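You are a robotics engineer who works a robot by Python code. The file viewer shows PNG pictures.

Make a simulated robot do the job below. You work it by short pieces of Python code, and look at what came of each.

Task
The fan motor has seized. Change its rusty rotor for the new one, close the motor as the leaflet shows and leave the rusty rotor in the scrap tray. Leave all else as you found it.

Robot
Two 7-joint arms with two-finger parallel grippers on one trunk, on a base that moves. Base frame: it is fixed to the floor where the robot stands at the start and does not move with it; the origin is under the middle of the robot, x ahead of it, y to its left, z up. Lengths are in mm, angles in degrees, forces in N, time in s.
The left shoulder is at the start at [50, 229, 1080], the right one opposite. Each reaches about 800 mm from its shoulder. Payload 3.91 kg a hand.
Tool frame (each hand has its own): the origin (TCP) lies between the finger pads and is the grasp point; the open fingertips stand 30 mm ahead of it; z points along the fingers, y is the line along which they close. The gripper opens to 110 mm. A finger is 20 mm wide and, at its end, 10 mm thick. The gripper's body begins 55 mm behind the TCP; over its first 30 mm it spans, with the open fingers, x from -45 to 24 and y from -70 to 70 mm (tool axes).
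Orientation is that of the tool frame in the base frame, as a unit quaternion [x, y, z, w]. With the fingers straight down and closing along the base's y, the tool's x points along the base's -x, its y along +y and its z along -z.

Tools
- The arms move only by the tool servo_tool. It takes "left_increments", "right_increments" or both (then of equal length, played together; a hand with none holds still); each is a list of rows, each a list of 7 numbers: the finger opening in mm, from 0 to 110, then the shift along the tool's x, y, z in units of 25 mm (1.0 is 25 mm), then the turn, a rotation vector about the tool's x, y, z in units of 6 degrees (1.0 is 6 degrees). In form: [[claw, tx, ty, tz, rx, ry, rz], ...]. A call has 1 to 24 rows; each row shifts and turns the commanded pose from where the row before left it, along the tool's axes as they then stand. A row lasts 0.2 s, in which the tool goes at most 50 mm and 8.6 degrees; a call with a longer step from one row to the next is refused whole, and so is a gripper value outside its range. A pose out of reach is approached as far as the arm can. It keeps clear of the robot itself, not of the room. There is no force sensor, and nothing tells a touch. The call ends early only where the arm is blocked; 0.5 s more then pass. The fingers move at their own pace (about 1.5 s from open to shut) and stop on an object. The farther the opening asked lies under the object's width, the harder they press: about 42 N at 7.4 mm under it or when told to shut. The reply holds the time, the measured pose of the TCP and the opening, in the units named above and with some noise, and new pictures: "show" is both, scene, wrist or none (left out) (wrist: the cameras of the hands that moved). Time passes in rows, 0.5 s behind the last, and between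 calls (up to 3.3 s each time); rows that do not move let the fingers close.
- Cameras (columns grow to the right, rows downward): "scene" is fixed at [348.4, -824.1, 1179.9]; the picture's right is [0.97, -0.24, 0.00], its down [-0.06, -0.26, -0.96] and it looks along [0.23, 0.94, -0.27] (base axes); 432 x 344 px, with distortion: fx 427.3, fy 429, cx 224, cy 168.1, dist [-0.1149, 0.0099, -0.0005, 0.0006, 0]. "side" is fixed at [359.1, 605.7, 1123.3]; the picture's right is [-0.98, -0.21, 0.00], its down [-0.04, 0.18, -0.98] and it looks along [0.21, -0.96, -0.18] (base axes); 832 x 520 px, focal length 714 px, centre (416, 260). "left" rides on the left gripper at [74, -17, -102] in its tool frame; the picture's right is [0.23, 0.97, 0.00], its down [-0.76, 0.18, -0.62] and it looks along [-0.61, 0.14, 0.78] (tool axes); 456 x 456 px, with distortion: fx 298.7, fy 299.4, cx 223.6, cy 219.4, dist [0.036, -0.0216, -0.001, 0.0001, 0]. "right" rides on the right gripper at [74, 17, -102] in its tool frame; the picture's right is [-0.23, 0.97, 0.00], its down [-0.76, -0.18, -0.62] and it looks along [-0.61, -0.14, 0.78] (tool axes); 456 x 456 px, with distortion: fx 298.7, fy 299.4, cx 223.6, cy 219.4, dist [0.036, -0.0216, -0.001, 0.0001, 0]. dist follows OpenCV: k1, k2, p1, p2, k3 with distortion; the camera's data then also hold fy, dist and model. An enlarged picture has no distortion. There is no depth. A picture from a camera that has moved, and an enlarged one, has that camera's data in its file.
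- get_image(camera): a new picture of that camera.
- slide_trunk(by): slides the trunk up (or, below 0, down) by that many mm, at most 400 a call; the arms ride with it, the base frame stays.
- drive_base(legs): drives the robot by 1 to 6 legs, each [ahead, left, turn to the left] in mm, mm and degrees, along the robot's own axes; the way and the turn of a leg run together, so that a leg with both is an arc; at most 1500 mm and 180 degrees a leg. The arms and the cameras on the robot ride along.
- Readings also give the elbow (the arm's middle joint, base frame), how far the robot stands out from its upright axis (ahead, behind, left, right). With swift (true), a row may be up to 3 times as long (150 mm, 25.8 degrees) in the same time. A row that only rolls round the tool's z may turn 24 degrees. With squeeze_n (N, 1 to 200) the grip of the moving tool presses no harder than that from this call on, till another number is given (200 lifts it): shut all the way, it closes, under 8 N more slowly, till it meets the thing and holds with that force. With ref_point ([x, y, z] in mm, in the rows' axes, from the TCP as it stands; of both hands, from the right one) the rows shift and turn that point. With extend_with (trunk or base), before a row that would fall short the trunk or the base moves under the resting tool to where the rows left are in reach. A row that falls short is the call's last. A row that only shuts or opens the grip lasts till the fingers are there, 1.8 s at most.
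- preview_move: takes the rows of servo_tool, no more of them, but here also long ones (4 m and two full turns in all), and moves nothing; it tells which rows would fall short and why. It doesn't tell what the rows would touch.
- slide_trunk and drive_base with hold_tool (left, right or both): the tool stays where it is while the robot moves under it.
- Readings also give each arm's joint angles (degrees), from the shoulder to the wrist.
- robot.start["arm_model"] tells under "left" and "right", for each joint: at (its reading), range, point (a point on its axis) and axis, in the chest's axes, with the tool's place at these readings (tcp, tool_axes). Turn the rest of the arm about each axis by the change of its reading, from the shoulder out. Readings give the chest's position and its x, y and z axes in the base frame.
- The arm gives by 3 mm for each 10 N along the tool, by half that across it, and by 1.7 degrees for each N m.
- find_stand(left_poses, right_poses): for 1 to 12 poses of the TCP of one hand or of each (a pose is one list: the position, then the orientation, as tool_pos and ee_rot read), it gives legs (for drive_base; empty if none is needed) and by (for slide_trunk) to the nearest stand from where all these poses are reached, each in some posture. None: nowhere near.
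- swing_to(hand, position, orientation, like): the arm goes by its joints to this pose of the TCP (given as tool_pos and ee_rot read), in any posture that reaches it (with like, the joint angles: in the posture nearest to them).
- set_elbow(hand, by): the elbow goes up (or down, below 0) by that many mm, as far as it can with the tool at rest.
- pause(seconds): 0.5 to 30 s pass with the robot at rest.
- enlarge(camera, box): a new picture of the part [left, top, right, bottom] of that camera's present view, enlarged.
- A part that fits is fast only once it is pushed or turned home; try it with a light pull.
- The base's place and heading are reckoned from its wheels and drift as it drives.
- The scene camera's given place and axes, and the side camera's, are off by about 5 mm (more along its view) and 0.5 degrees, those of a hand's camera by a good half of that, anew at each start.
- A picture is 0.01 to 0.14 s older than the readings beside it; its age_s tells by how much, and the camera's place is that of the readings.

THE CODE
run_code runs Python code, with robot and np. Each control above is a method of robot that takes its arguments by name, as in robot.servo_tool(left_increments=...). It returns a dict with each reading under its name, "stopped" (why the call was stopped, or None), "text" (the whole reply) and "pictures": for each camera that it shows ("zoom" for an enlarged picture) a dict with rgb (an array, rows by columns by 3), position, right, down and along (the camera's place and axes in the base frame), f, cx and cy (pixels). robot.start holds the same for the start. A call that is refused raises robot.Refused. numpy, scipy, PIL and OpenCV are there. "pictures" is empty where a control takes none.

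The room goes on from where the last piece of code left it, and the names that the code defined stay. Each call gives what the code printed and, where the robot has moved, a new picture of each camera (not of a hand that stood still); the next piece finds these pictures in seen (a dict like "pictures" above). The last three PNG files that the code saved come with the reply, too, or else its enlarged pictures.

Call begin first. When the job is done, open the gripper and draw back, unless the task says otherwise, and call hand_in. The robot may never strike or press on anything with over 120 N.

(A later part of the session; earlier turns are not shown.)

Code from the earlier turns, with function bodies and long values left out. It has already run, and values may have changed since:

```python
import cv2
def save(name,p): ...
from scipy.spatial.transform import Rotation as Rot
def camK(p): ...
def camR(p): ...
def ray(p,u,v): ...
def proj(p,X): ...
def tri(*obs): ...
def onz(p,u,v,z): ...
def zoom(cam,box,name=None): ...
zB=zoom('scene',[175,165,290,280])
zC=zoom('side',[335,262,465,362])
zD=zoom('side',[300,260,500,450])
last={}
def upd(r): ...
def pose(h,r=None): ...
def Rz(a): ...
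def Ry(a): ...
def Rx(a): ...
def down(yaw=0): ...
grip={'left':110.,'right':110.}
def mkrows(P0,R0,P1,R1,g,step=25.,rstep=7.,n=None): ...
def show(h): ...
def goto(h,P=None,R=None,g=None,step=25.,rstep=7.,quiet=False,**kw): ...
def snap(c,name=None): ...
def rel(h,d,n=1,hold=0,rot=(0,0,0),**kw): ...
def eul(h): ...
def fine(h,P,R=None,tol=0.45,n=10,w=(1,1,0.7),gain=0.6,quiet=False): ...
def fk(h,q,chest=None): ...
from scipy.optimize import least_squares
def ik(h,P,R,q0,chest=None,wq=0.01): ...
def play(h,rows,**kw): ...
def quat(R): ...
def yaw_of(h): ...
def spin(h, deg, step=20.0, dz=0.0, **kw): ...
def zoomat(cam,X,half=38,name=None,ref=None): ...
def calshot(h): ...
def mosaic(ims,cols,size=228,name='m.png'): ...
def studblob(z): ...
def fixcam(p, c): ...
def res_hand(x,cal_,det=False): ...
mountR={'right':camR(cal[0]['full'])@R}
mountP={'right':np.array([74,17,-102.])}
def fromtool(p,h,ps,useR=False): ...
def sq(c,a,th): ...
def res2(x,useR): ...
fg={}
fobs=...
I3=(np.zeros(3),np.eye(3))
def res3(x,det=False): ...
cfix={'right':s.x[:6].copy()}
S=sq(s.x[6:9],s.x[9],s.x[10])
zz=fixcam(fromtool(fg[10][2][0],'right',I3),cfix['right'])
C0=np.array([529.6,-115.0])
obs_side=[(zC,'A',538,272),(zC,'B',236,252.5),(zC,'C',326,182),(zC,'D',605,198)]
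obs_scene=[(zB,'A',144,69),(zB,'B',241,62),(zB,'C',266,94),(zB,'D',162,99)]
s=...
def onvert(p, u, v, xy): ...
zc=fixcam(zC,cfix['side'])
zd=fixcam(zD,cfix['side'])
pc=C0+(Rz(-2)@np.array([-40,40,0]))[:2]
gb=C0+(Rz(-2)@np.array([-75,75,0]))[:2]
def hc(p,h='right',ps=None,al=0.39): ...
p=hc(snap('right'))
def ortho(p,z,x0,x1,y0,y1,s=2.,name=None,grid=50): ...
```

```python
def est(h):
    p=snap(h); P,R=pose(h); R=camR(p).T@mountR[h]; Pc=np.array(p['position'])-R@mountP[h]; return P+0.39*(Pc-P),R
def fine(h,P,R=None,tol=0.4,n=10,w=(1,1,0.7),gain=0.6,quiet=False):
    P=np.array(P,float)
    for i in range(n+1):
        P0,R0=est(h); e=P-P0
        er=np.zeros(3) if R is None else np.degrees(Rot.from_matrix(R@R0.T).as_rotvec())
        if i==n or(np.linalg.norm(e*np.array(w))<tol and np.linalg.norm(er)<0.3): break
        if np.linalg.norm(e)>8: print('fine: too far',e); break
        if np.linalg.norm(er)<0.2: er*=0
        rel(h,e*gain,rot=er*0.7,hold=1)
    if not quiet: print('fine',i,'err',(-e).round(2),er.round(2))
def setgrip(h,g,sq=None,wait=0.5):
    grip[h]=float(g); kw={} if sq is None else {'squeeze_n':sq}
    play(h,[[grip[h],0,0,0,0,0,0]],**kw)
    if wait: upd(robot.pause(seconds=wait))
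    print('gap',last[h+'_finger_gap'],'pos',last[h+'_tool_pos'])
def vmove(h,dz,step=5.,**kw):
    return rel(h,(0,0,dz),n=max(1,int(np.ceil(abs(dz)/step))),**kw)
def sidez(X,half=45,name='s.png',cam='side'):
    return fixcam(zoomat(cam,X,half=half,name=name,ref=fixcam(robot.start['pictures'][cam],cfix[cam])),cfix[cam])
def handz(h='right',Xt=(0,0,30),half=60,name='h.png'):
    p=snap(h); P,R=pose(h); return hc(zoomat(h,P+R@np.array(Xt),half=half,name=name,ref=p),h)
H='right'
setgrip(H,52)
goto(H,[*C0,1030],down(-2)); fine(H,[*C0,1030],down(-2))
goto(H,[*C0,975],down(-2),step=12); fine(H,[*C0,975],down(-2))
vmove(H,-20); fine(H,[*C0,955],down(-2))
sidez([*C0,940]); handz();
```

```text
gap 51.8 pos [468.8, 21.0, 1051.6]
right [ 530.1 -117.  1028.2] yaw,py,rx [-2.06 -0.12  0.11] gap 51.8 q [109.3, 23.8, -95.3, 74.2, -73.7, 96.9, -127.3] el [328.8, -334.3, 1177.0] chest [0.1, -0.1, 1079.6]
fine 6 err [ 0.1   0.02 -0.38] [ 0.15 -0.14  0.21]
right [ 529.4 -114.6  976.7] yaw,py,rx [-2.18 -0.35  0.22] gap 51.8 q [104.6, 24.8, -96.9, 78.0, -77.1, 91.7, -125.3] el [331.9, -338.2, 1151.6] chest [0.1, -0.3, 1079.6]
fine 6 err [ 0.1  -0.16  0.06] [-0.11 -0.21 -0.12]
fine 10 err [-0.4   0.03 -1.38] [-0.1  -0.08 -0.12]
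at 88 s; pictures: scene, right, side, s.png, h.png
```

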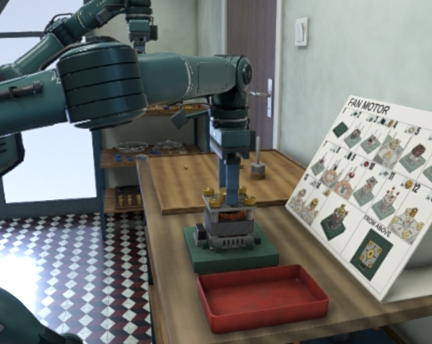

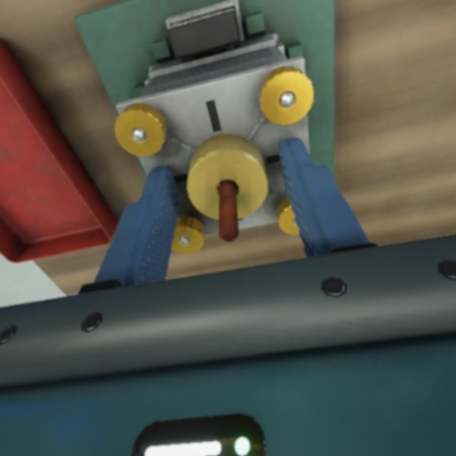

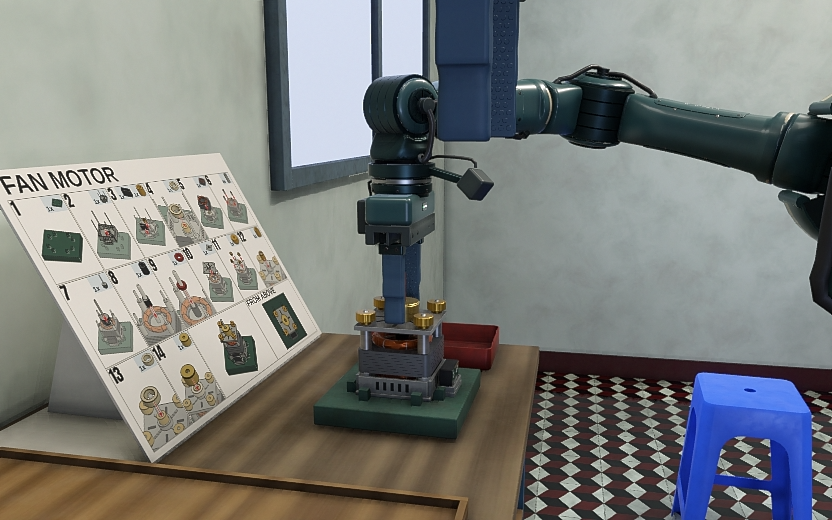

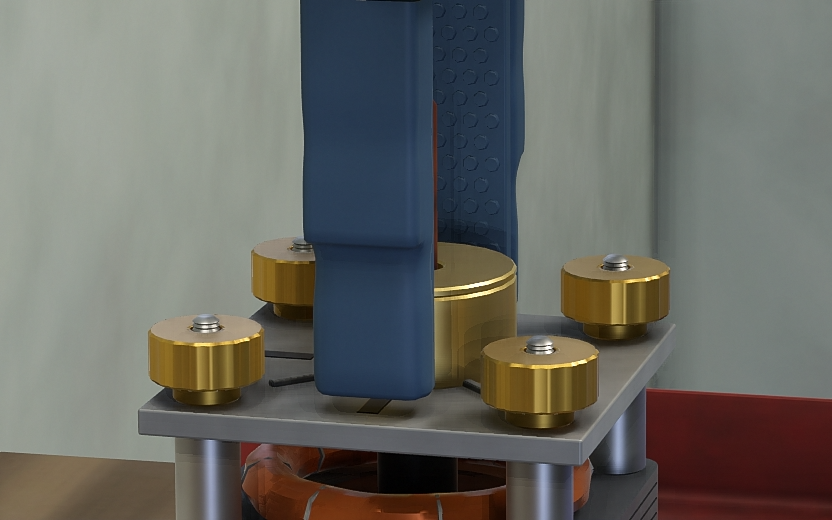

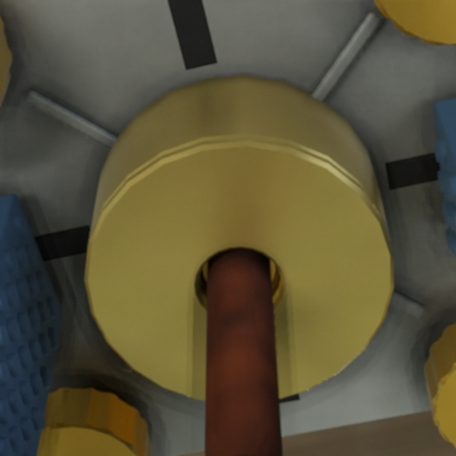

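```python
print(est(H)[0].round(2))
setgrip(H,0,sq=30,wait=1); Pg=est(H)[0]; print(Pg.round(2))
for i in range(3):
    vmove(H,2,hold=1); print(est(H)[0].round(2),last['right_finger_gap'])
sidez([*C0,925],half=60); handz();
```

```text
[ 529.2  -114.97  953.62]
gap 36.4 pos [530.1, -115.2, 954.2]
[ 530.26 -115.32  954.53]
[ 530.29 -115.26  954.61] 36.4
[ 530.34 -115.14  959.02] 36.4
[ 530.61 -115.05  960.61] 36.4
at 92 s; pictures: scene, right, side, s.png, h.png
```

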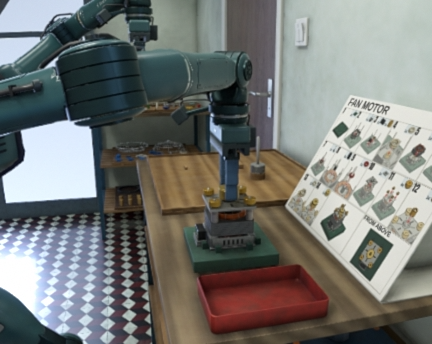

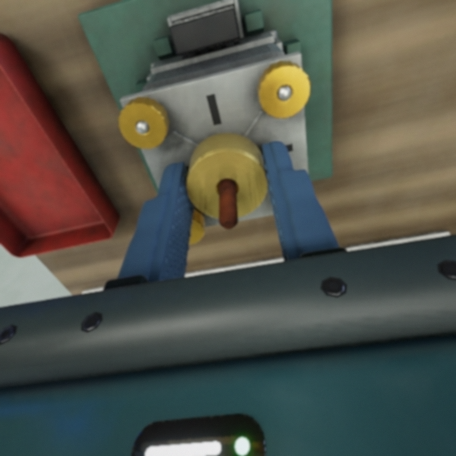

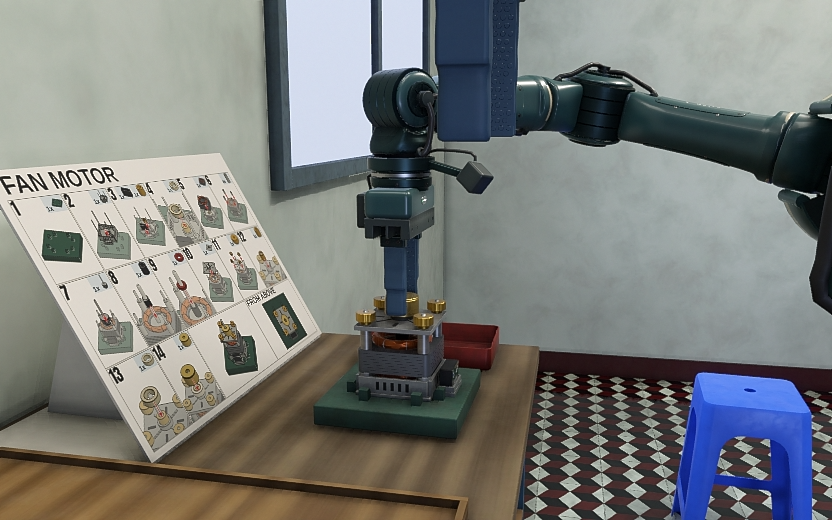

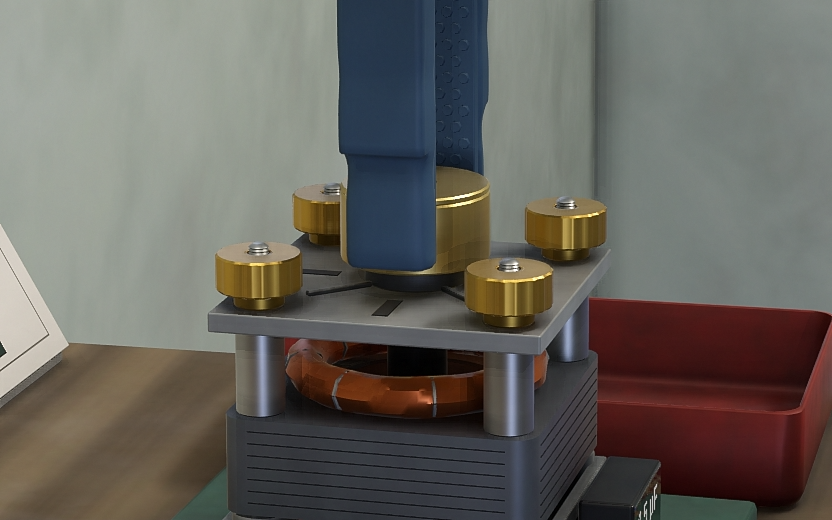

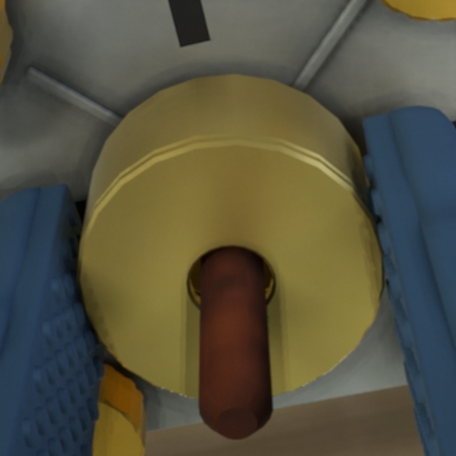

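```python
vmove(H,20,step=3); print(est(H)[0].round(2)); sidez([*C0,940],half=45,name='a.png')
vmove(H,42,step=4); print(est(H)[0].round(2)); zs=sidez([*C0,955],half=50,name='b.png'); handz();
```

```text
[ 529.81 -115.2   980.97]
[ 528.88 -114.67 1023.31]
at 97 s; pictures: scene, right, side, a.png, b.png, h.png
```

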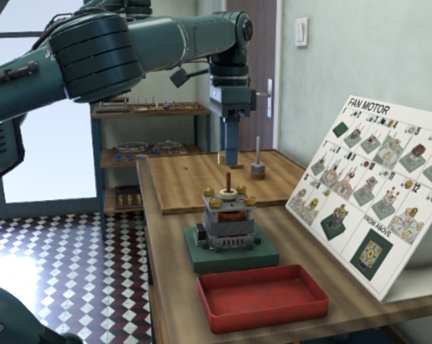

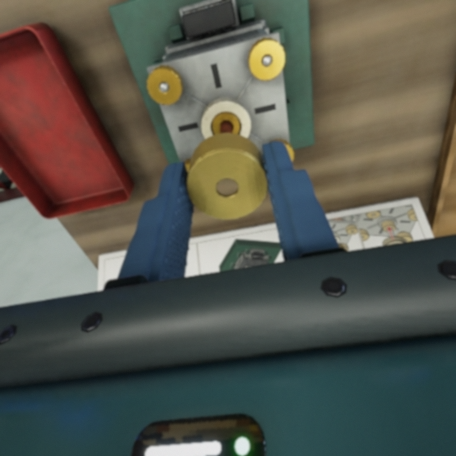

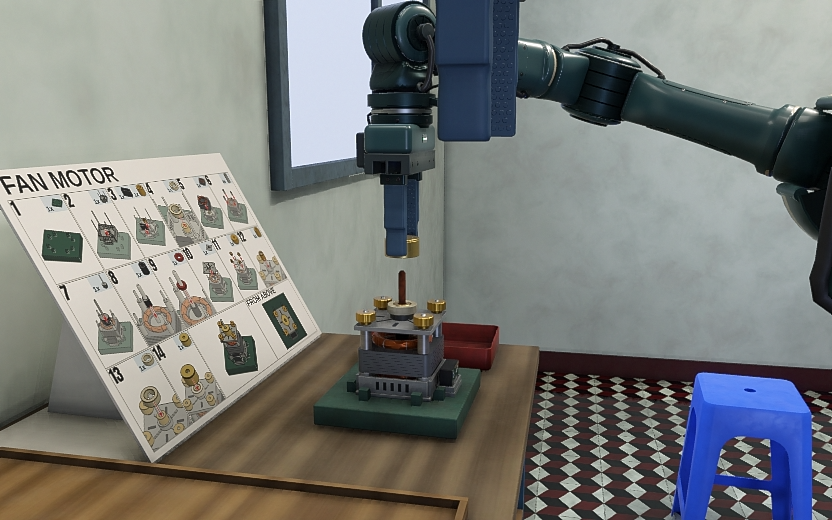

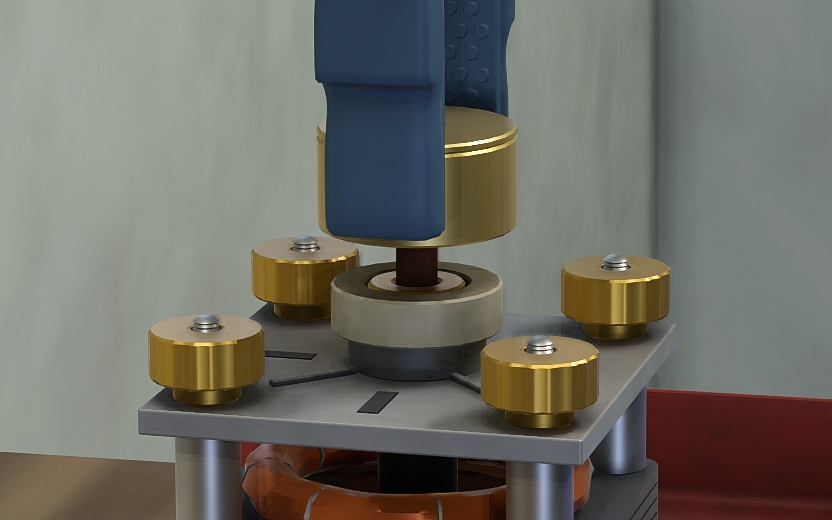

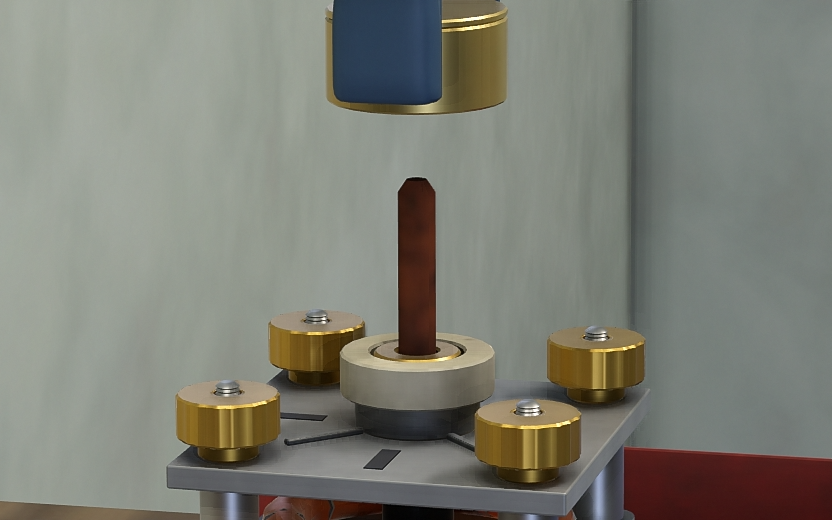

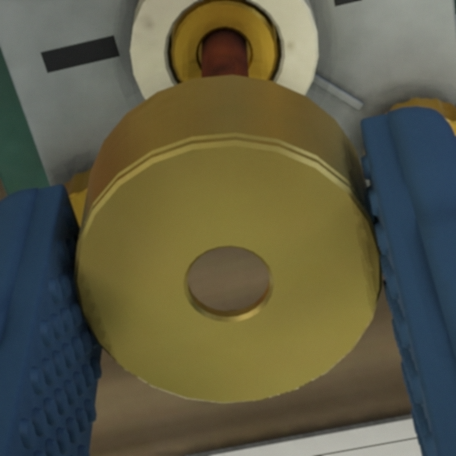

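```python
def touchdown(h,zexp,step=1.0,lagmax=1.8,over=3.5,verbose=True):
    z0=est(h)[0][2]; c=0; log=[]
    while True:
        vmove(h,-step,hold=1); c+=step; P=est(h)[0]; lag=P[2]-(z0-c); log.append((round(P[2],1),round(lag,1)))
        if (lag>lagmax and P[2]<zexp+2.5) or z0-c<zexp-over or lag>lagmax+3: break
    if verbose: print('touch',log,P.round(2))
    return P
print(onvert(zs,340,352,C0),onvert(zs,495,352,C0),onvert(zs,341,390,C0),'bush',onvert(zs,375,350,C0),onvert(zs,461,350,C0),'boss',onvert(zs,356,425,C0))
spot={'cap':np.array([430,50.])}
goto(H,[*spot['cap'],1010],down(-2),step=20)
goto(H,[*spot['cap'],880],down(-2),step=20)
goto(H,[*spot['cap'],862],down(-2),step=6); fine(H,[*spot['cap'],862],down(-2),tol=0.7,n=4)
Pt=touchdown(H,857)
sidez([*spot['cap'],835],half=45); handz();
```

```text
(-15.72, 935.7) (16.19, 935.5) (-15.58, 927.64) bush (-8.51, 936.08) (9.19, 935.97) boss (-12.55, 920.16)
right [ 430.8   49.3 1010.4] yaw,py,rx [-1.72  0.12 -0.11] gap 36.4 q [110.0, 5.4, -93.2, 82.2, -70.0, 91.5, -101.7] el [341.5, -239.7, 1183.3] chest [0.1, -0.1, 1077.9]
right [431.5  49.6 878.1] yaw,py,rx [-2.41 -0.46 -0.01] gap 36.4 q [98.8, 5.0, -102.8, 86.4, -80.6, 78.8, -98.2] el [356.2, -236.8, 1122.4] chest [0.5, 1.1, 1080.2]
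right [428.4  49.1 861.8] yaw,py,rx [-1.83  0.   -0.11] gap 36.4 q [97.3, 5.0, -103.8, 86.9, -81.7, 77.4, -98.1] el [359.1, -238.3, 1116.0] chest [0.4, 1.1, 1080.1]
fine 1 err [-0.22  0.07  0.52] [ 0.23 -0.06 -0.06]
touch [(np.float64(862.6), np.float64(1.1)), (np.float64(860.9), np.float64(0.3)), (np.float64(859.9), np.float64(0.3)), (np.float64(860.4), np.float64(1.9)), (np.float64(858.5), np.float64(1.0)), (np.float64(857.2), np.float64(0.7)), (np.float64(855.6), np.float64(0.0)), (np.float64(854.7), np.float64(0.2)), (np.float64(853.5), np.float64(0.0)), (np.float64(853.7), np.float64(1.2))] [429.69  49.31 853.7 ]
at 108 s; pictures: scene, right, side, s.png, h.png
```

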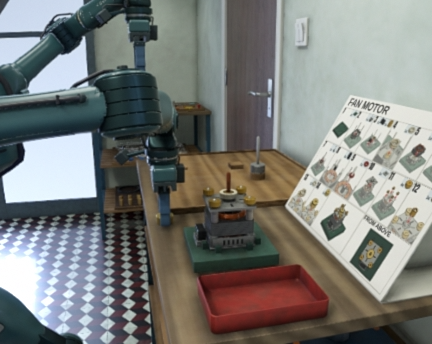

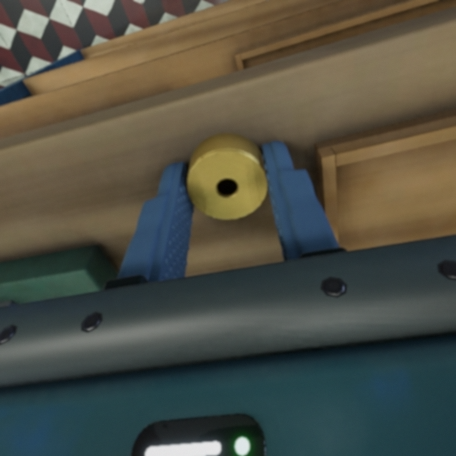

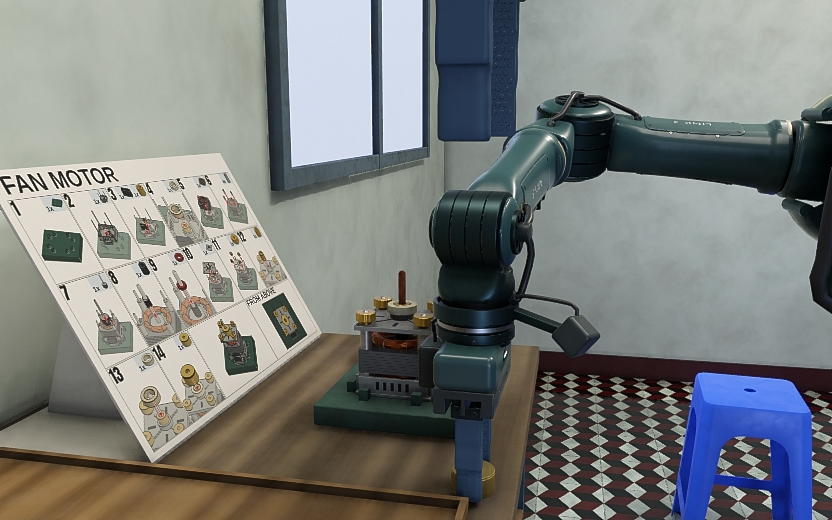

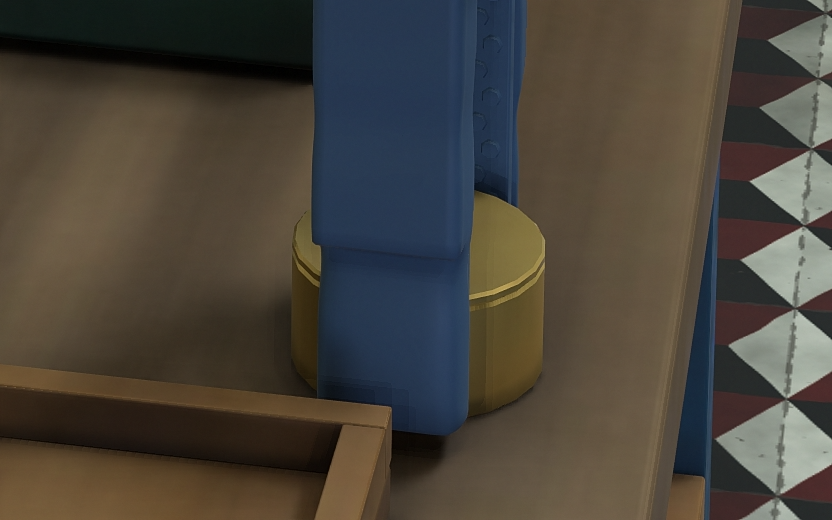

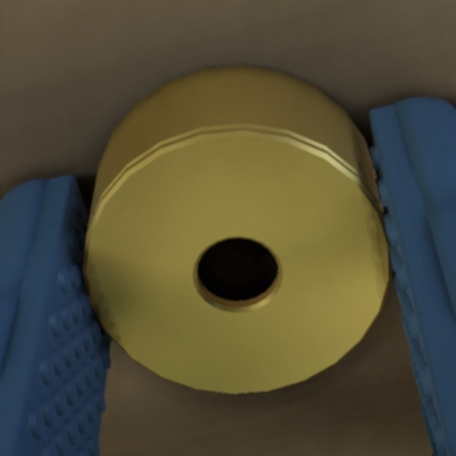

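```python
for i in range(2):
    vmove(H,-1,hold=1); print(est(H)[0].round(2),last['right_tool_pos'])
z=sidez([*spot['cap'],835],half=45,name='a.png')
print(onvert(z,292,250,spot['cap']),onvert(z,545,255,spot['cap']),onvert(z,543,368,spot['cap']))
```

```text
[429.63  49.22 853.7 ] [429.9, 49.3, 853.6]
[429.72  49.21 853.69] [430.0, 49.3, 853.6]
(-18.18, 835.87) (18.72, 836.64) (18.77, 818.77)
at 109 s; pictures: scene, side, a.png
```

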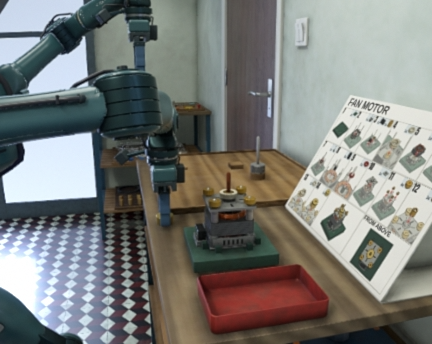

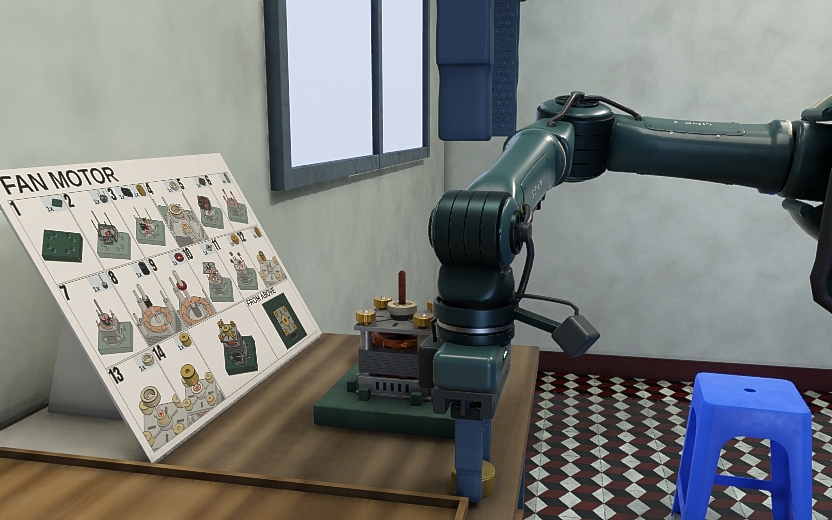

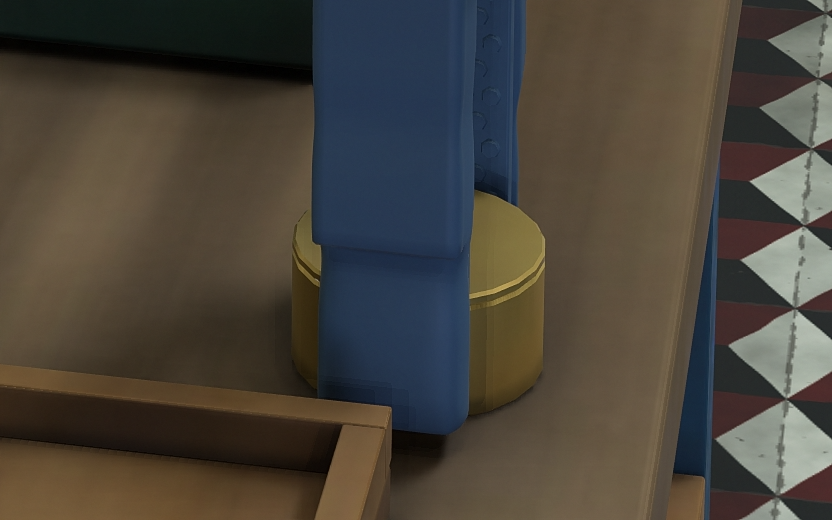

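```python
TZ=819.7
placed={'cap':est(H)}
vmove(H,2.5,hold=1); setgrip(H,47); print(est(H)[0].round(2)); handz(name='a.png')
vmove(H,25,step=8); goto(H,[*spot['cap'],1020],down(-2),quiet=True)
goto(H,[*C0,1020],down(-2),g=45); fine(H,[*C0,1020],down(-2),tol=0.8,n=3)
goto(H,[*C0,972],down(-2),step=12); fine(H,[*C0,972],down(-2),tol=0.6,n=4)
vmove(H,-12.5); fine(H,[*C0,959.4],down(-2),tol=0.5,n=6,gain=0.5)
sidez([*C0,940]); handz();
```

```text
gap 47.6 pos [430.3, 49.2, 853.9]
[430.05  49.09 853.99]
right [ 527.2 -117.2 1020.2] yaw,py,rx [-2.18  0.23  0.12] gap 45.6 q [108.8, 24.0, -95.6, 75.0, -73.7, 96.5, -126.7] el [324.2, -336.0, 1172.2] chest [0.8, 0.4, 1078.9]
fine 1 err [-0.28 -0.28 -0.61] [-0.02  0.02 -0.05]
right [ 530.  -116.2  973.9] yaw,py,rx [-1.83  0.11  0.  ] gap 45.6 q [104.5, 24.7, -97.1, 77.4, -76.8, 92.0, -126.0] el [327.7, -341.7, 1150.5] chest [1.0, 0.3, 1078.9]
fine 1 err [-0.29 -0.06  0.19] [-0.04  0.   -0.03]
fine 6 err [0.88 0.16 0.38] [ 0.02  0.   -0.08]
at 123 s; pictures: scene, right, side, a.png, s.png, h.png
```

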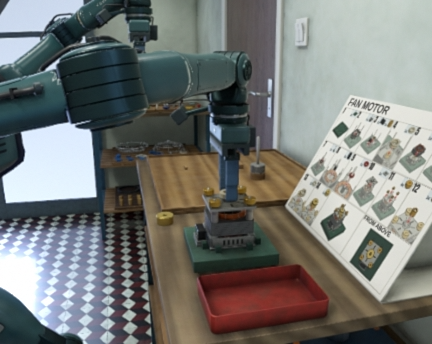

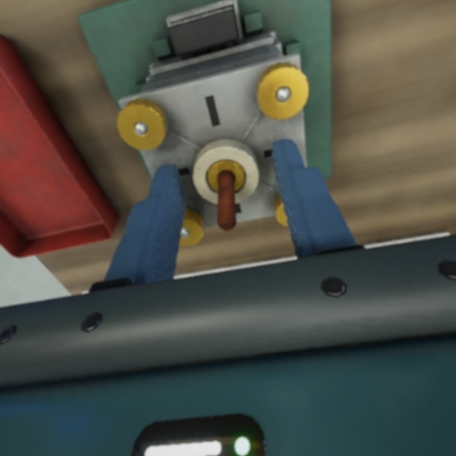

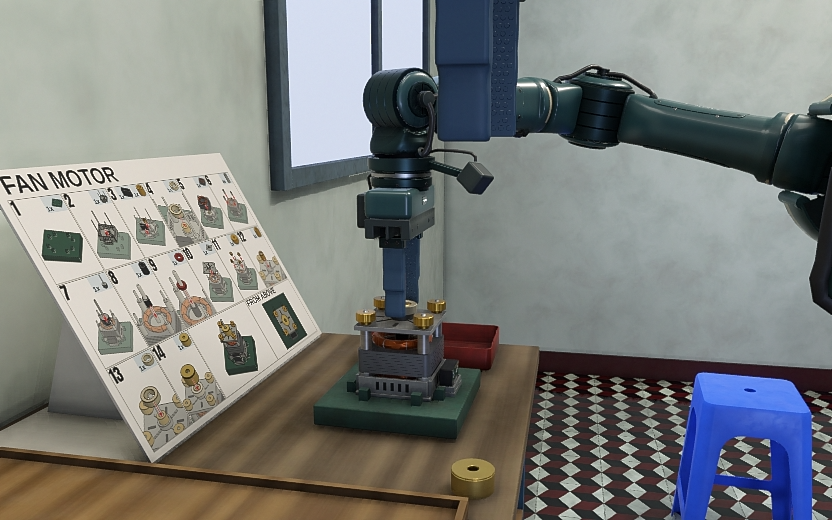

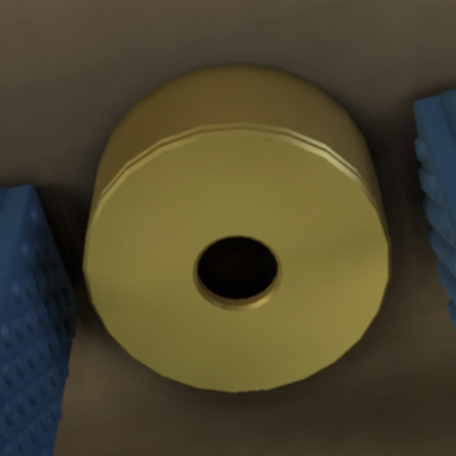

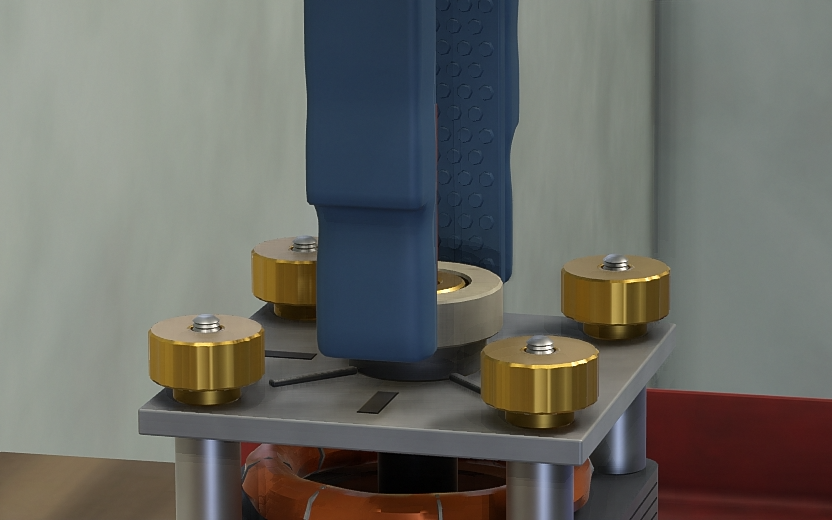

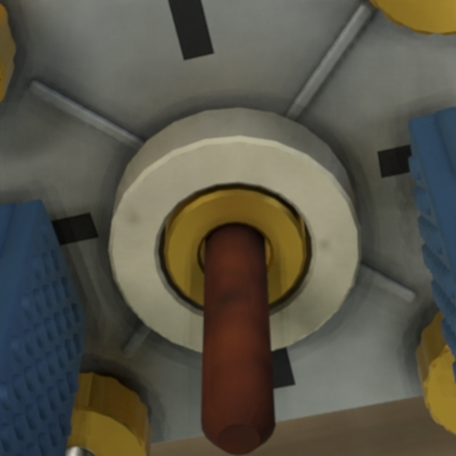

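```python
setgrip(H,0,sq=14,wait=1); Pg=est(H)[0]; print(Pg.round(2)); grasp={'felt':Pg}
vmove(H,12,step=2,hold=1); print(est(H)[0].round(2)); sidez([*C0,940],name='a.png')
vmove(H,48,step=4); print(est(H)[0].round(2),last['right_finger_gap']); zs=sidez([*C0,955],half=50,name='b.png'); handz();
```

```text
gap 31.2 pos [529.9, -114.4, 959.5]
[ 530.49 -114.66  959.82]
[ 529.25 -114.76  971.41]
[ 529.66 -113.83 1019.85] 31.2
at 129 s; pictures: scene, right, side, a.png, b.png, h.png
```

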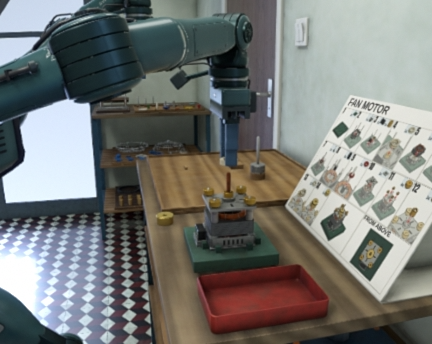

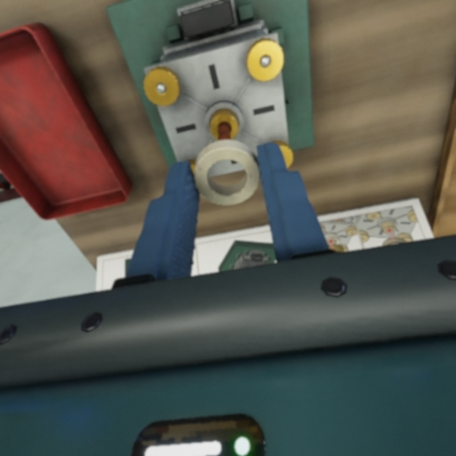

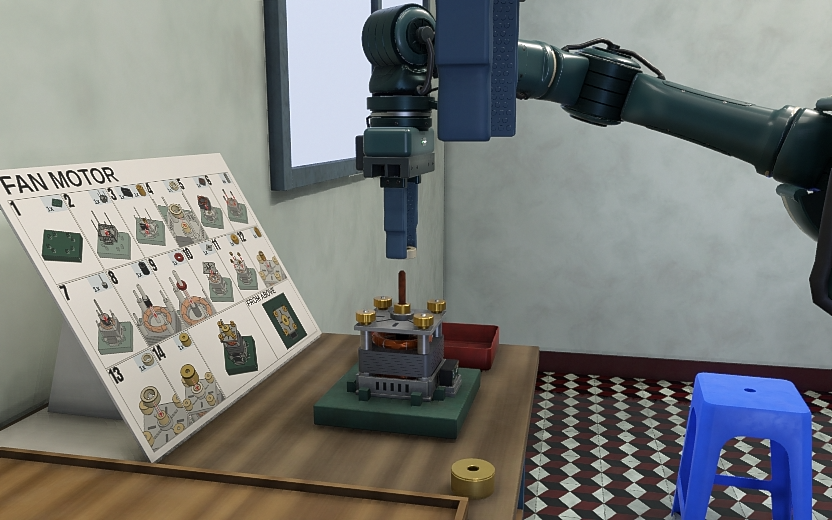

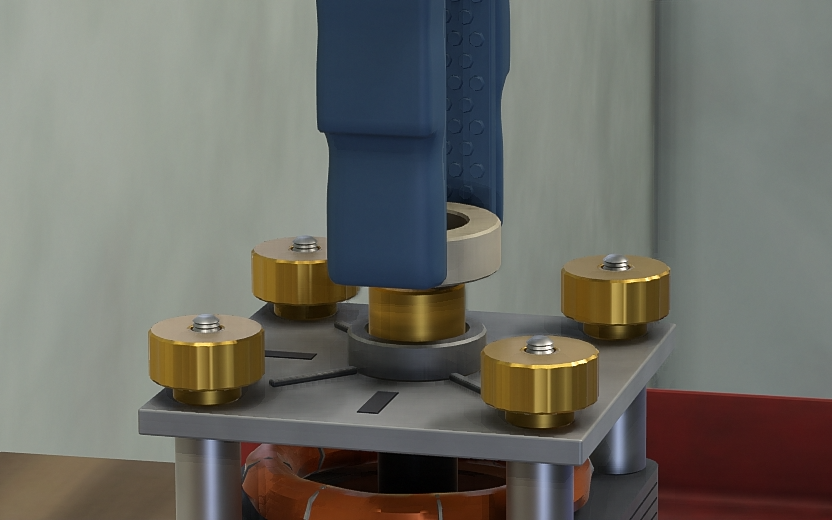

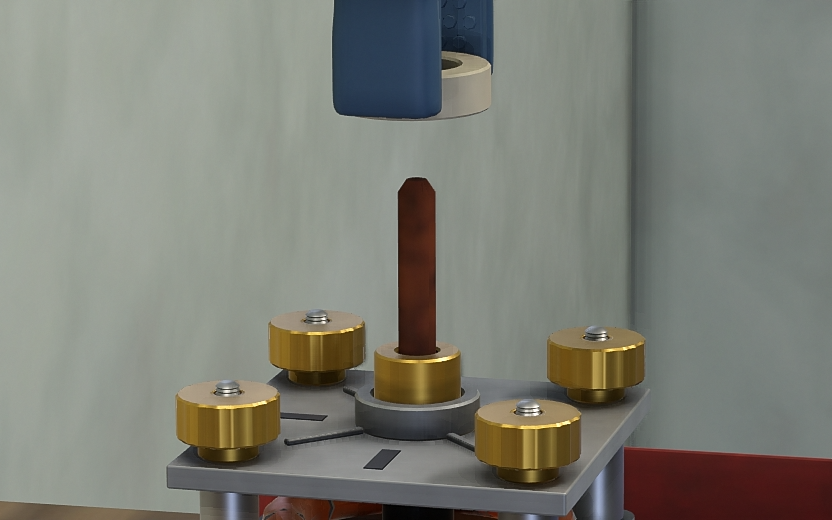

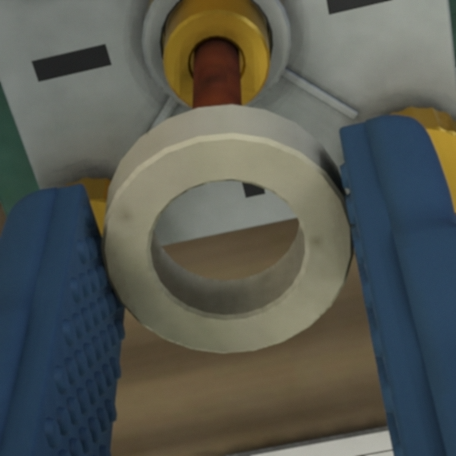

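```python
def touchdown(h,zexp,step=1.0,over=4.5,nstill=3):
    z0=est(h)[0][2]; c=0; log=[round(z0,1)]; still=0; zp=z0
    while True:
        vmove(h,-step,hold=1); c+=step; P=est(h)[0]; log.append(round(float(P[2]),1))
        still=still+1 if zp-P[2]<0.2 else 0; zp=P[2]
        if (still>=nstill and P[2]<zexp+2) or still>=nstill+2 or z0-c<zexp-over: break
    print('touch',[float(l) for l in log],P.round(2),'still',still)
    return P,still
def place(h,name,xy,zt,yaw,gopen,zsafe=1020):
    xy=np.array(xy,float); spot[name]=xy
    goto(h,[*xy,zsafe],down(yaw),step=20,quiet=True)
    goto(h,[*xy,zt+25],down(yaw),step=20,quiet=True)
    goto(h,[*xy,zt+6],down(yaw),step=6,quiet=True); fine(h,[*xy,zt+5],down(yaw),tol=0.8,n=3)
    P,still=touchdown(h,zt)
    if still<2: print('no contact felt'); return False
    vmove(h,2,hold=1); placed[name]=est(h); setgrip(h,gopen); handz(h,name='p.png')
    vmove(h,25,step=8); goto(h,[*xy,zsafe],down(yaw),quiet=True); return True
def approach(h,xy,z,yaw,g,zsafe=1020,tol=0.5):
    goto(h,[*xy,zsafe],down(yaw),g=g,quiet=True); fine(h,[*xy,zsafe],down(yaw),tol=1,n=2,quiet=True)
    goto(h,[*xy,z+14],down(yaw),step=12,quiet=True); fine(h,[*xy,z+14],down(yaw),tol=0.6,n=4,quiet=True)
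    vmove(h,z-est(h)[0][2],hold=1); fine(h,[*xy,z],down(yaw),tol=tol,n=8,gain=0.5)
if place(H,'felt',[475,52],852.3,-2,42):
    approach(H,C0,959.2,-2,32)
    sidez([*C0,940]); handz();
```

```text
fine 2 err [ 0.47  0.18 -0.32] [ 0.04  0.02 -0.01]
touch [857.0, 857.0, 853.7, 852.4, 852.5, 852.3, 852.3] [475.44  52.74 852.27] still 3
gap 42.2 pos [475.5, 52.9, 852.7]
fine 8 err [ 0.11  0.28 -0.11] [ 0.11  0.19 -0.22]
at 154 s; pictures: scene, right, side, p.png, s.png, h.png
```

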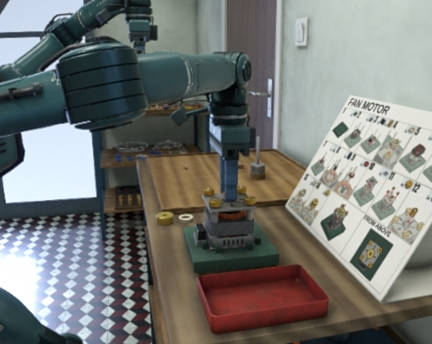

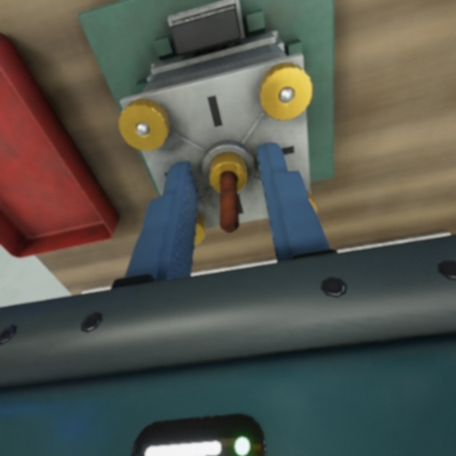

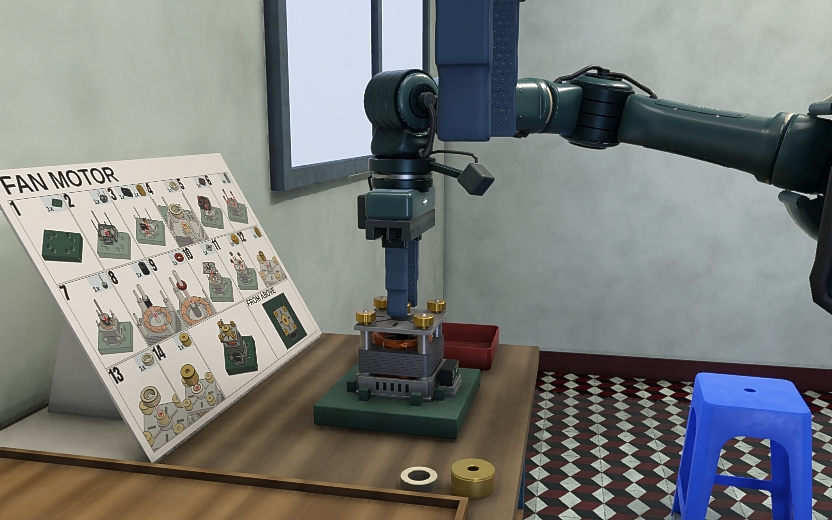

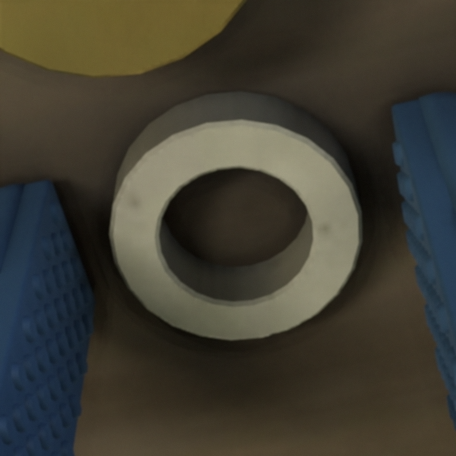

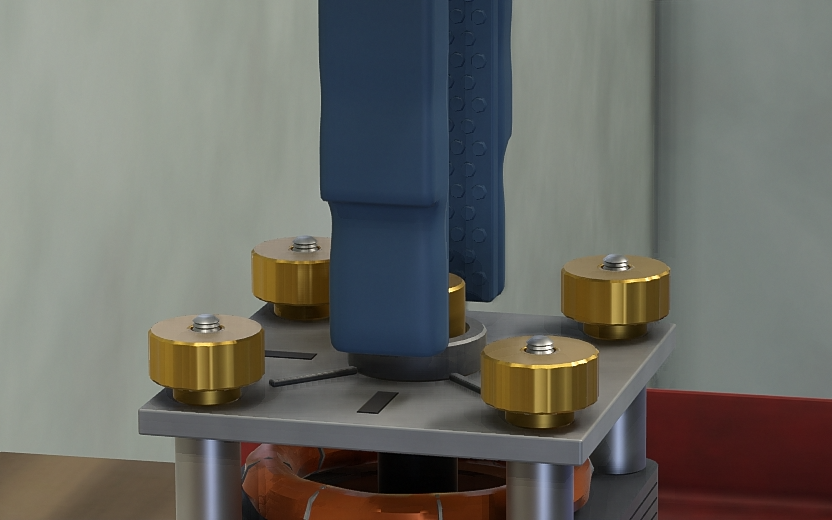

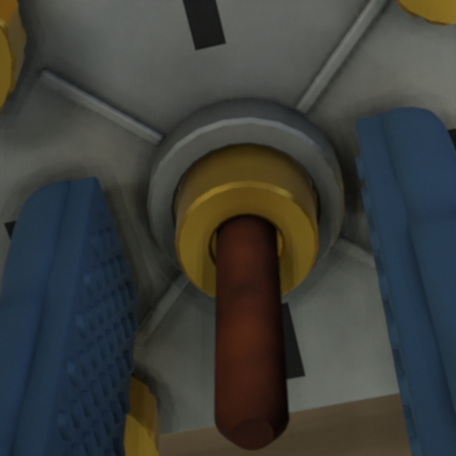

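```python
setgrip(H,0,sq=30,wait=1); Pg=est(H)[0]; print(Pg.round(2)); grasp['bush']=Pg
for i in range(5):
    vmove(H,1.5,hold=1); print(est(H)[0].round(2),last['right_finger_gap'])
sidez([*C0,930],name='a.png'); handz();
```

```text
gap 16.9 pos [529.6, -114.8, 959.2]
[ 529.71 -114.71  959.19]
[ 529.39 -115.8   961.08] 16.9
[ 529.93 -116.32  961.88] 16.9
[ 529.38 -115.25  963.17] 16.9
[ 529.69 -116.39  964.35] 16.9
[ 529.51 -114.89  967.13] 16.9
at 159 s; pictures: scene, right, side, a.png, h.png
```

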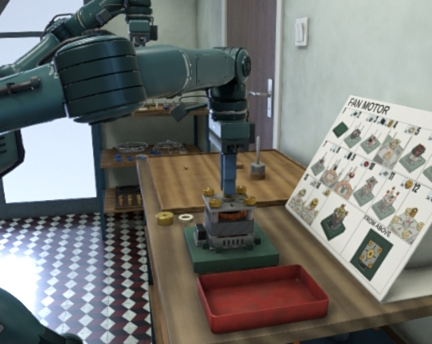

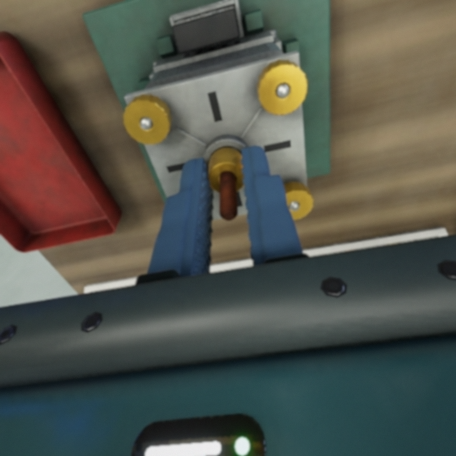

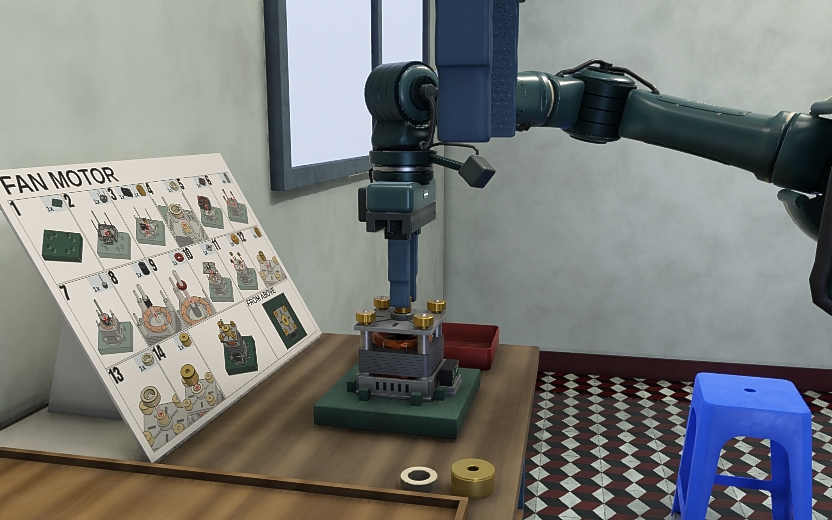

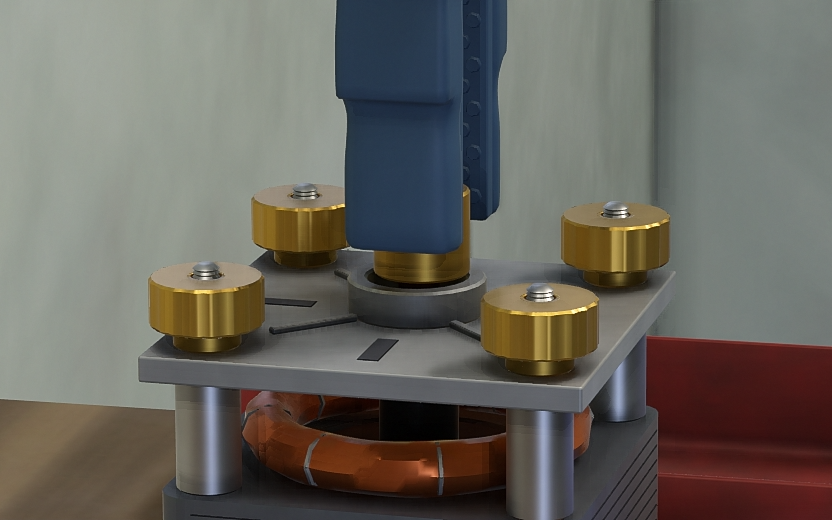

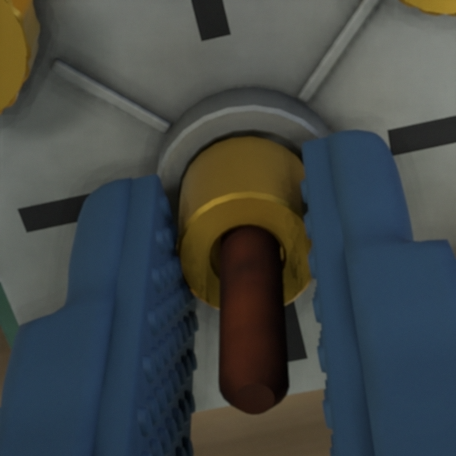

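```python
vmove(H,56,step=3); print(est(H)[0].round(2),last['right_finger_gap']); zs=sidez([*C0,965],half=45,name='b.png'); handz();
```

```text
[ 528.76 -116.11 1021.36] 16.9
at 163 s; pictures: scene, right, side, b.png, h.png
```

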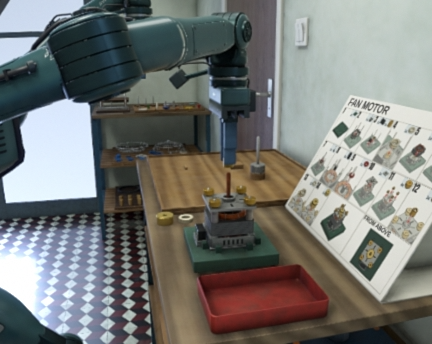

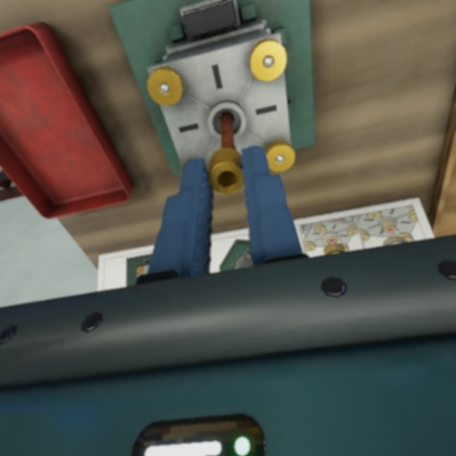

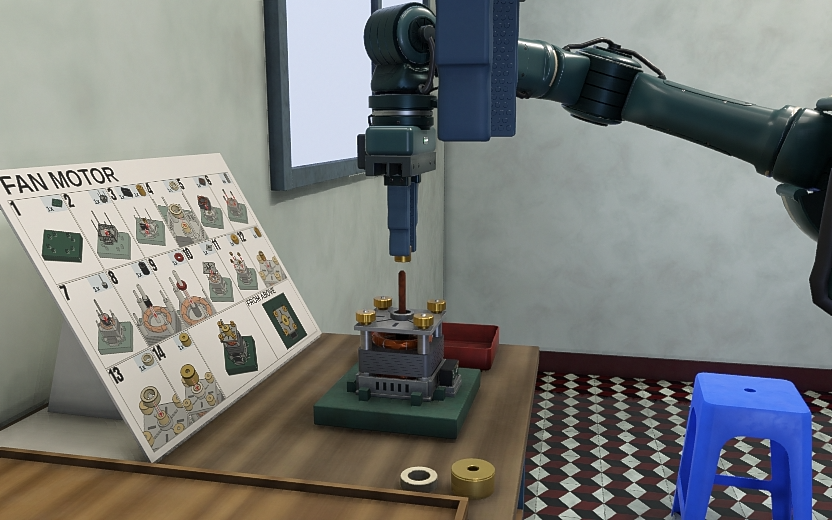

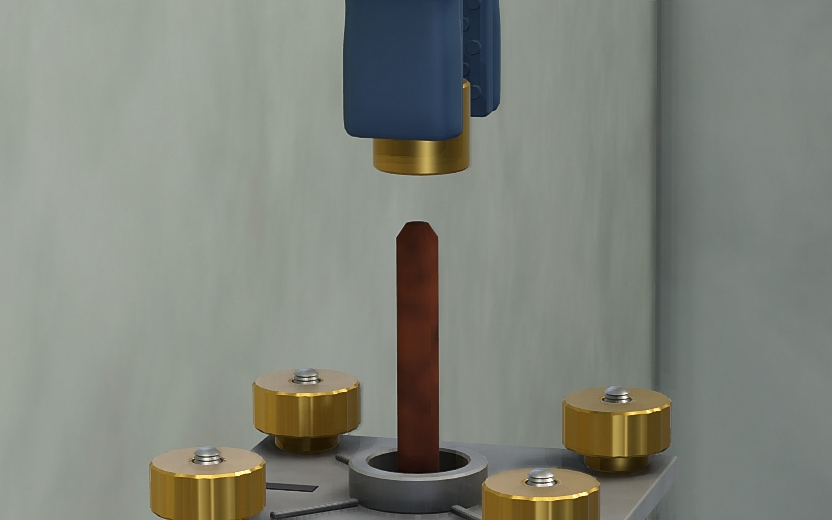

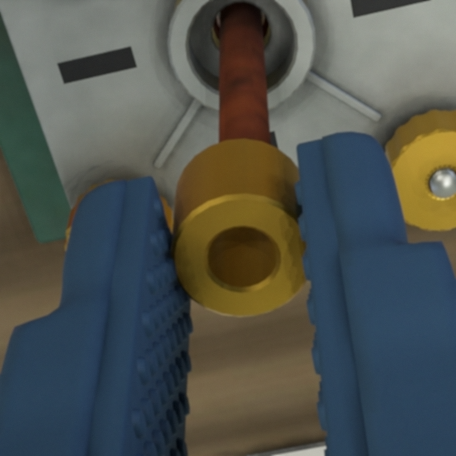

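```python
def spin_to(h,yaw_unw):
    # unwrapped yaw in (-300,40)
    y=yaw_of(h); q7=last[h+'_joint angles'][6]; guess=-(q7+128)
    y=y+360*round((guess-y)/360); spin(h,yaw_unw-y); 
if place(H,'bush',[512,56],858.9,-2,30):
    goto(H,[*S['A'][:2],1020],down(-2),g=29); spin_to(H,-272); show(H)
    approach(H,S['A'][:2],954.8,-272,29)
    show(H); sidez([*S['A'][:2],935]); handz();
```

```text
fine 3 err [ 0.93 -1.58 -0.11] [ 0.16  0.08 -0.24]
touch [863.8, 862.4, 861.3, 861.3, 858.9, 858.7, 858.7, 858.6] [511.53  55.75 858.64] still 3
gap 29.9 pos [511.4, 56.0, 858.1]
right [ 498.2  -84.4 1020.9] yaw,py,rx [-2.18 -0.12  0.23] gap 29.9 q [110.0, 22.5, -95.3, 81.2, -72.2, 95.0, -119.1] el [325.9, -328.9, 1179.9] chest [1.1, 0.5, 1079.9]
right [ 499.9  -84.  1021.8] yaw,py,rx [88.22 -0.    0.16] gap 29.9 q [129.7, 15.1, -126.4, 80.9, -47.3, 77.1, 139.7] el [293.1, -295.3, 1264.4] chest [1.1, 0.5, 1080.1]
fine 8 err [ 0.64 -0.27 -1.14] [ 0.02  0.01 -0.14]
right [500.9 -83.7 953. ] yaw,py,rx [88.22  0.08 -0.08] gap 29.9 q [124.3, 14.7, -129.3, 84.7, -51.5, 69.1, 142.4] el [305.5, -294.1, 1244.2] chest [1.1, 0.5, 1080.1]
at 193 s; pictures: scene, right, side, p.png, s.png, h.png
```

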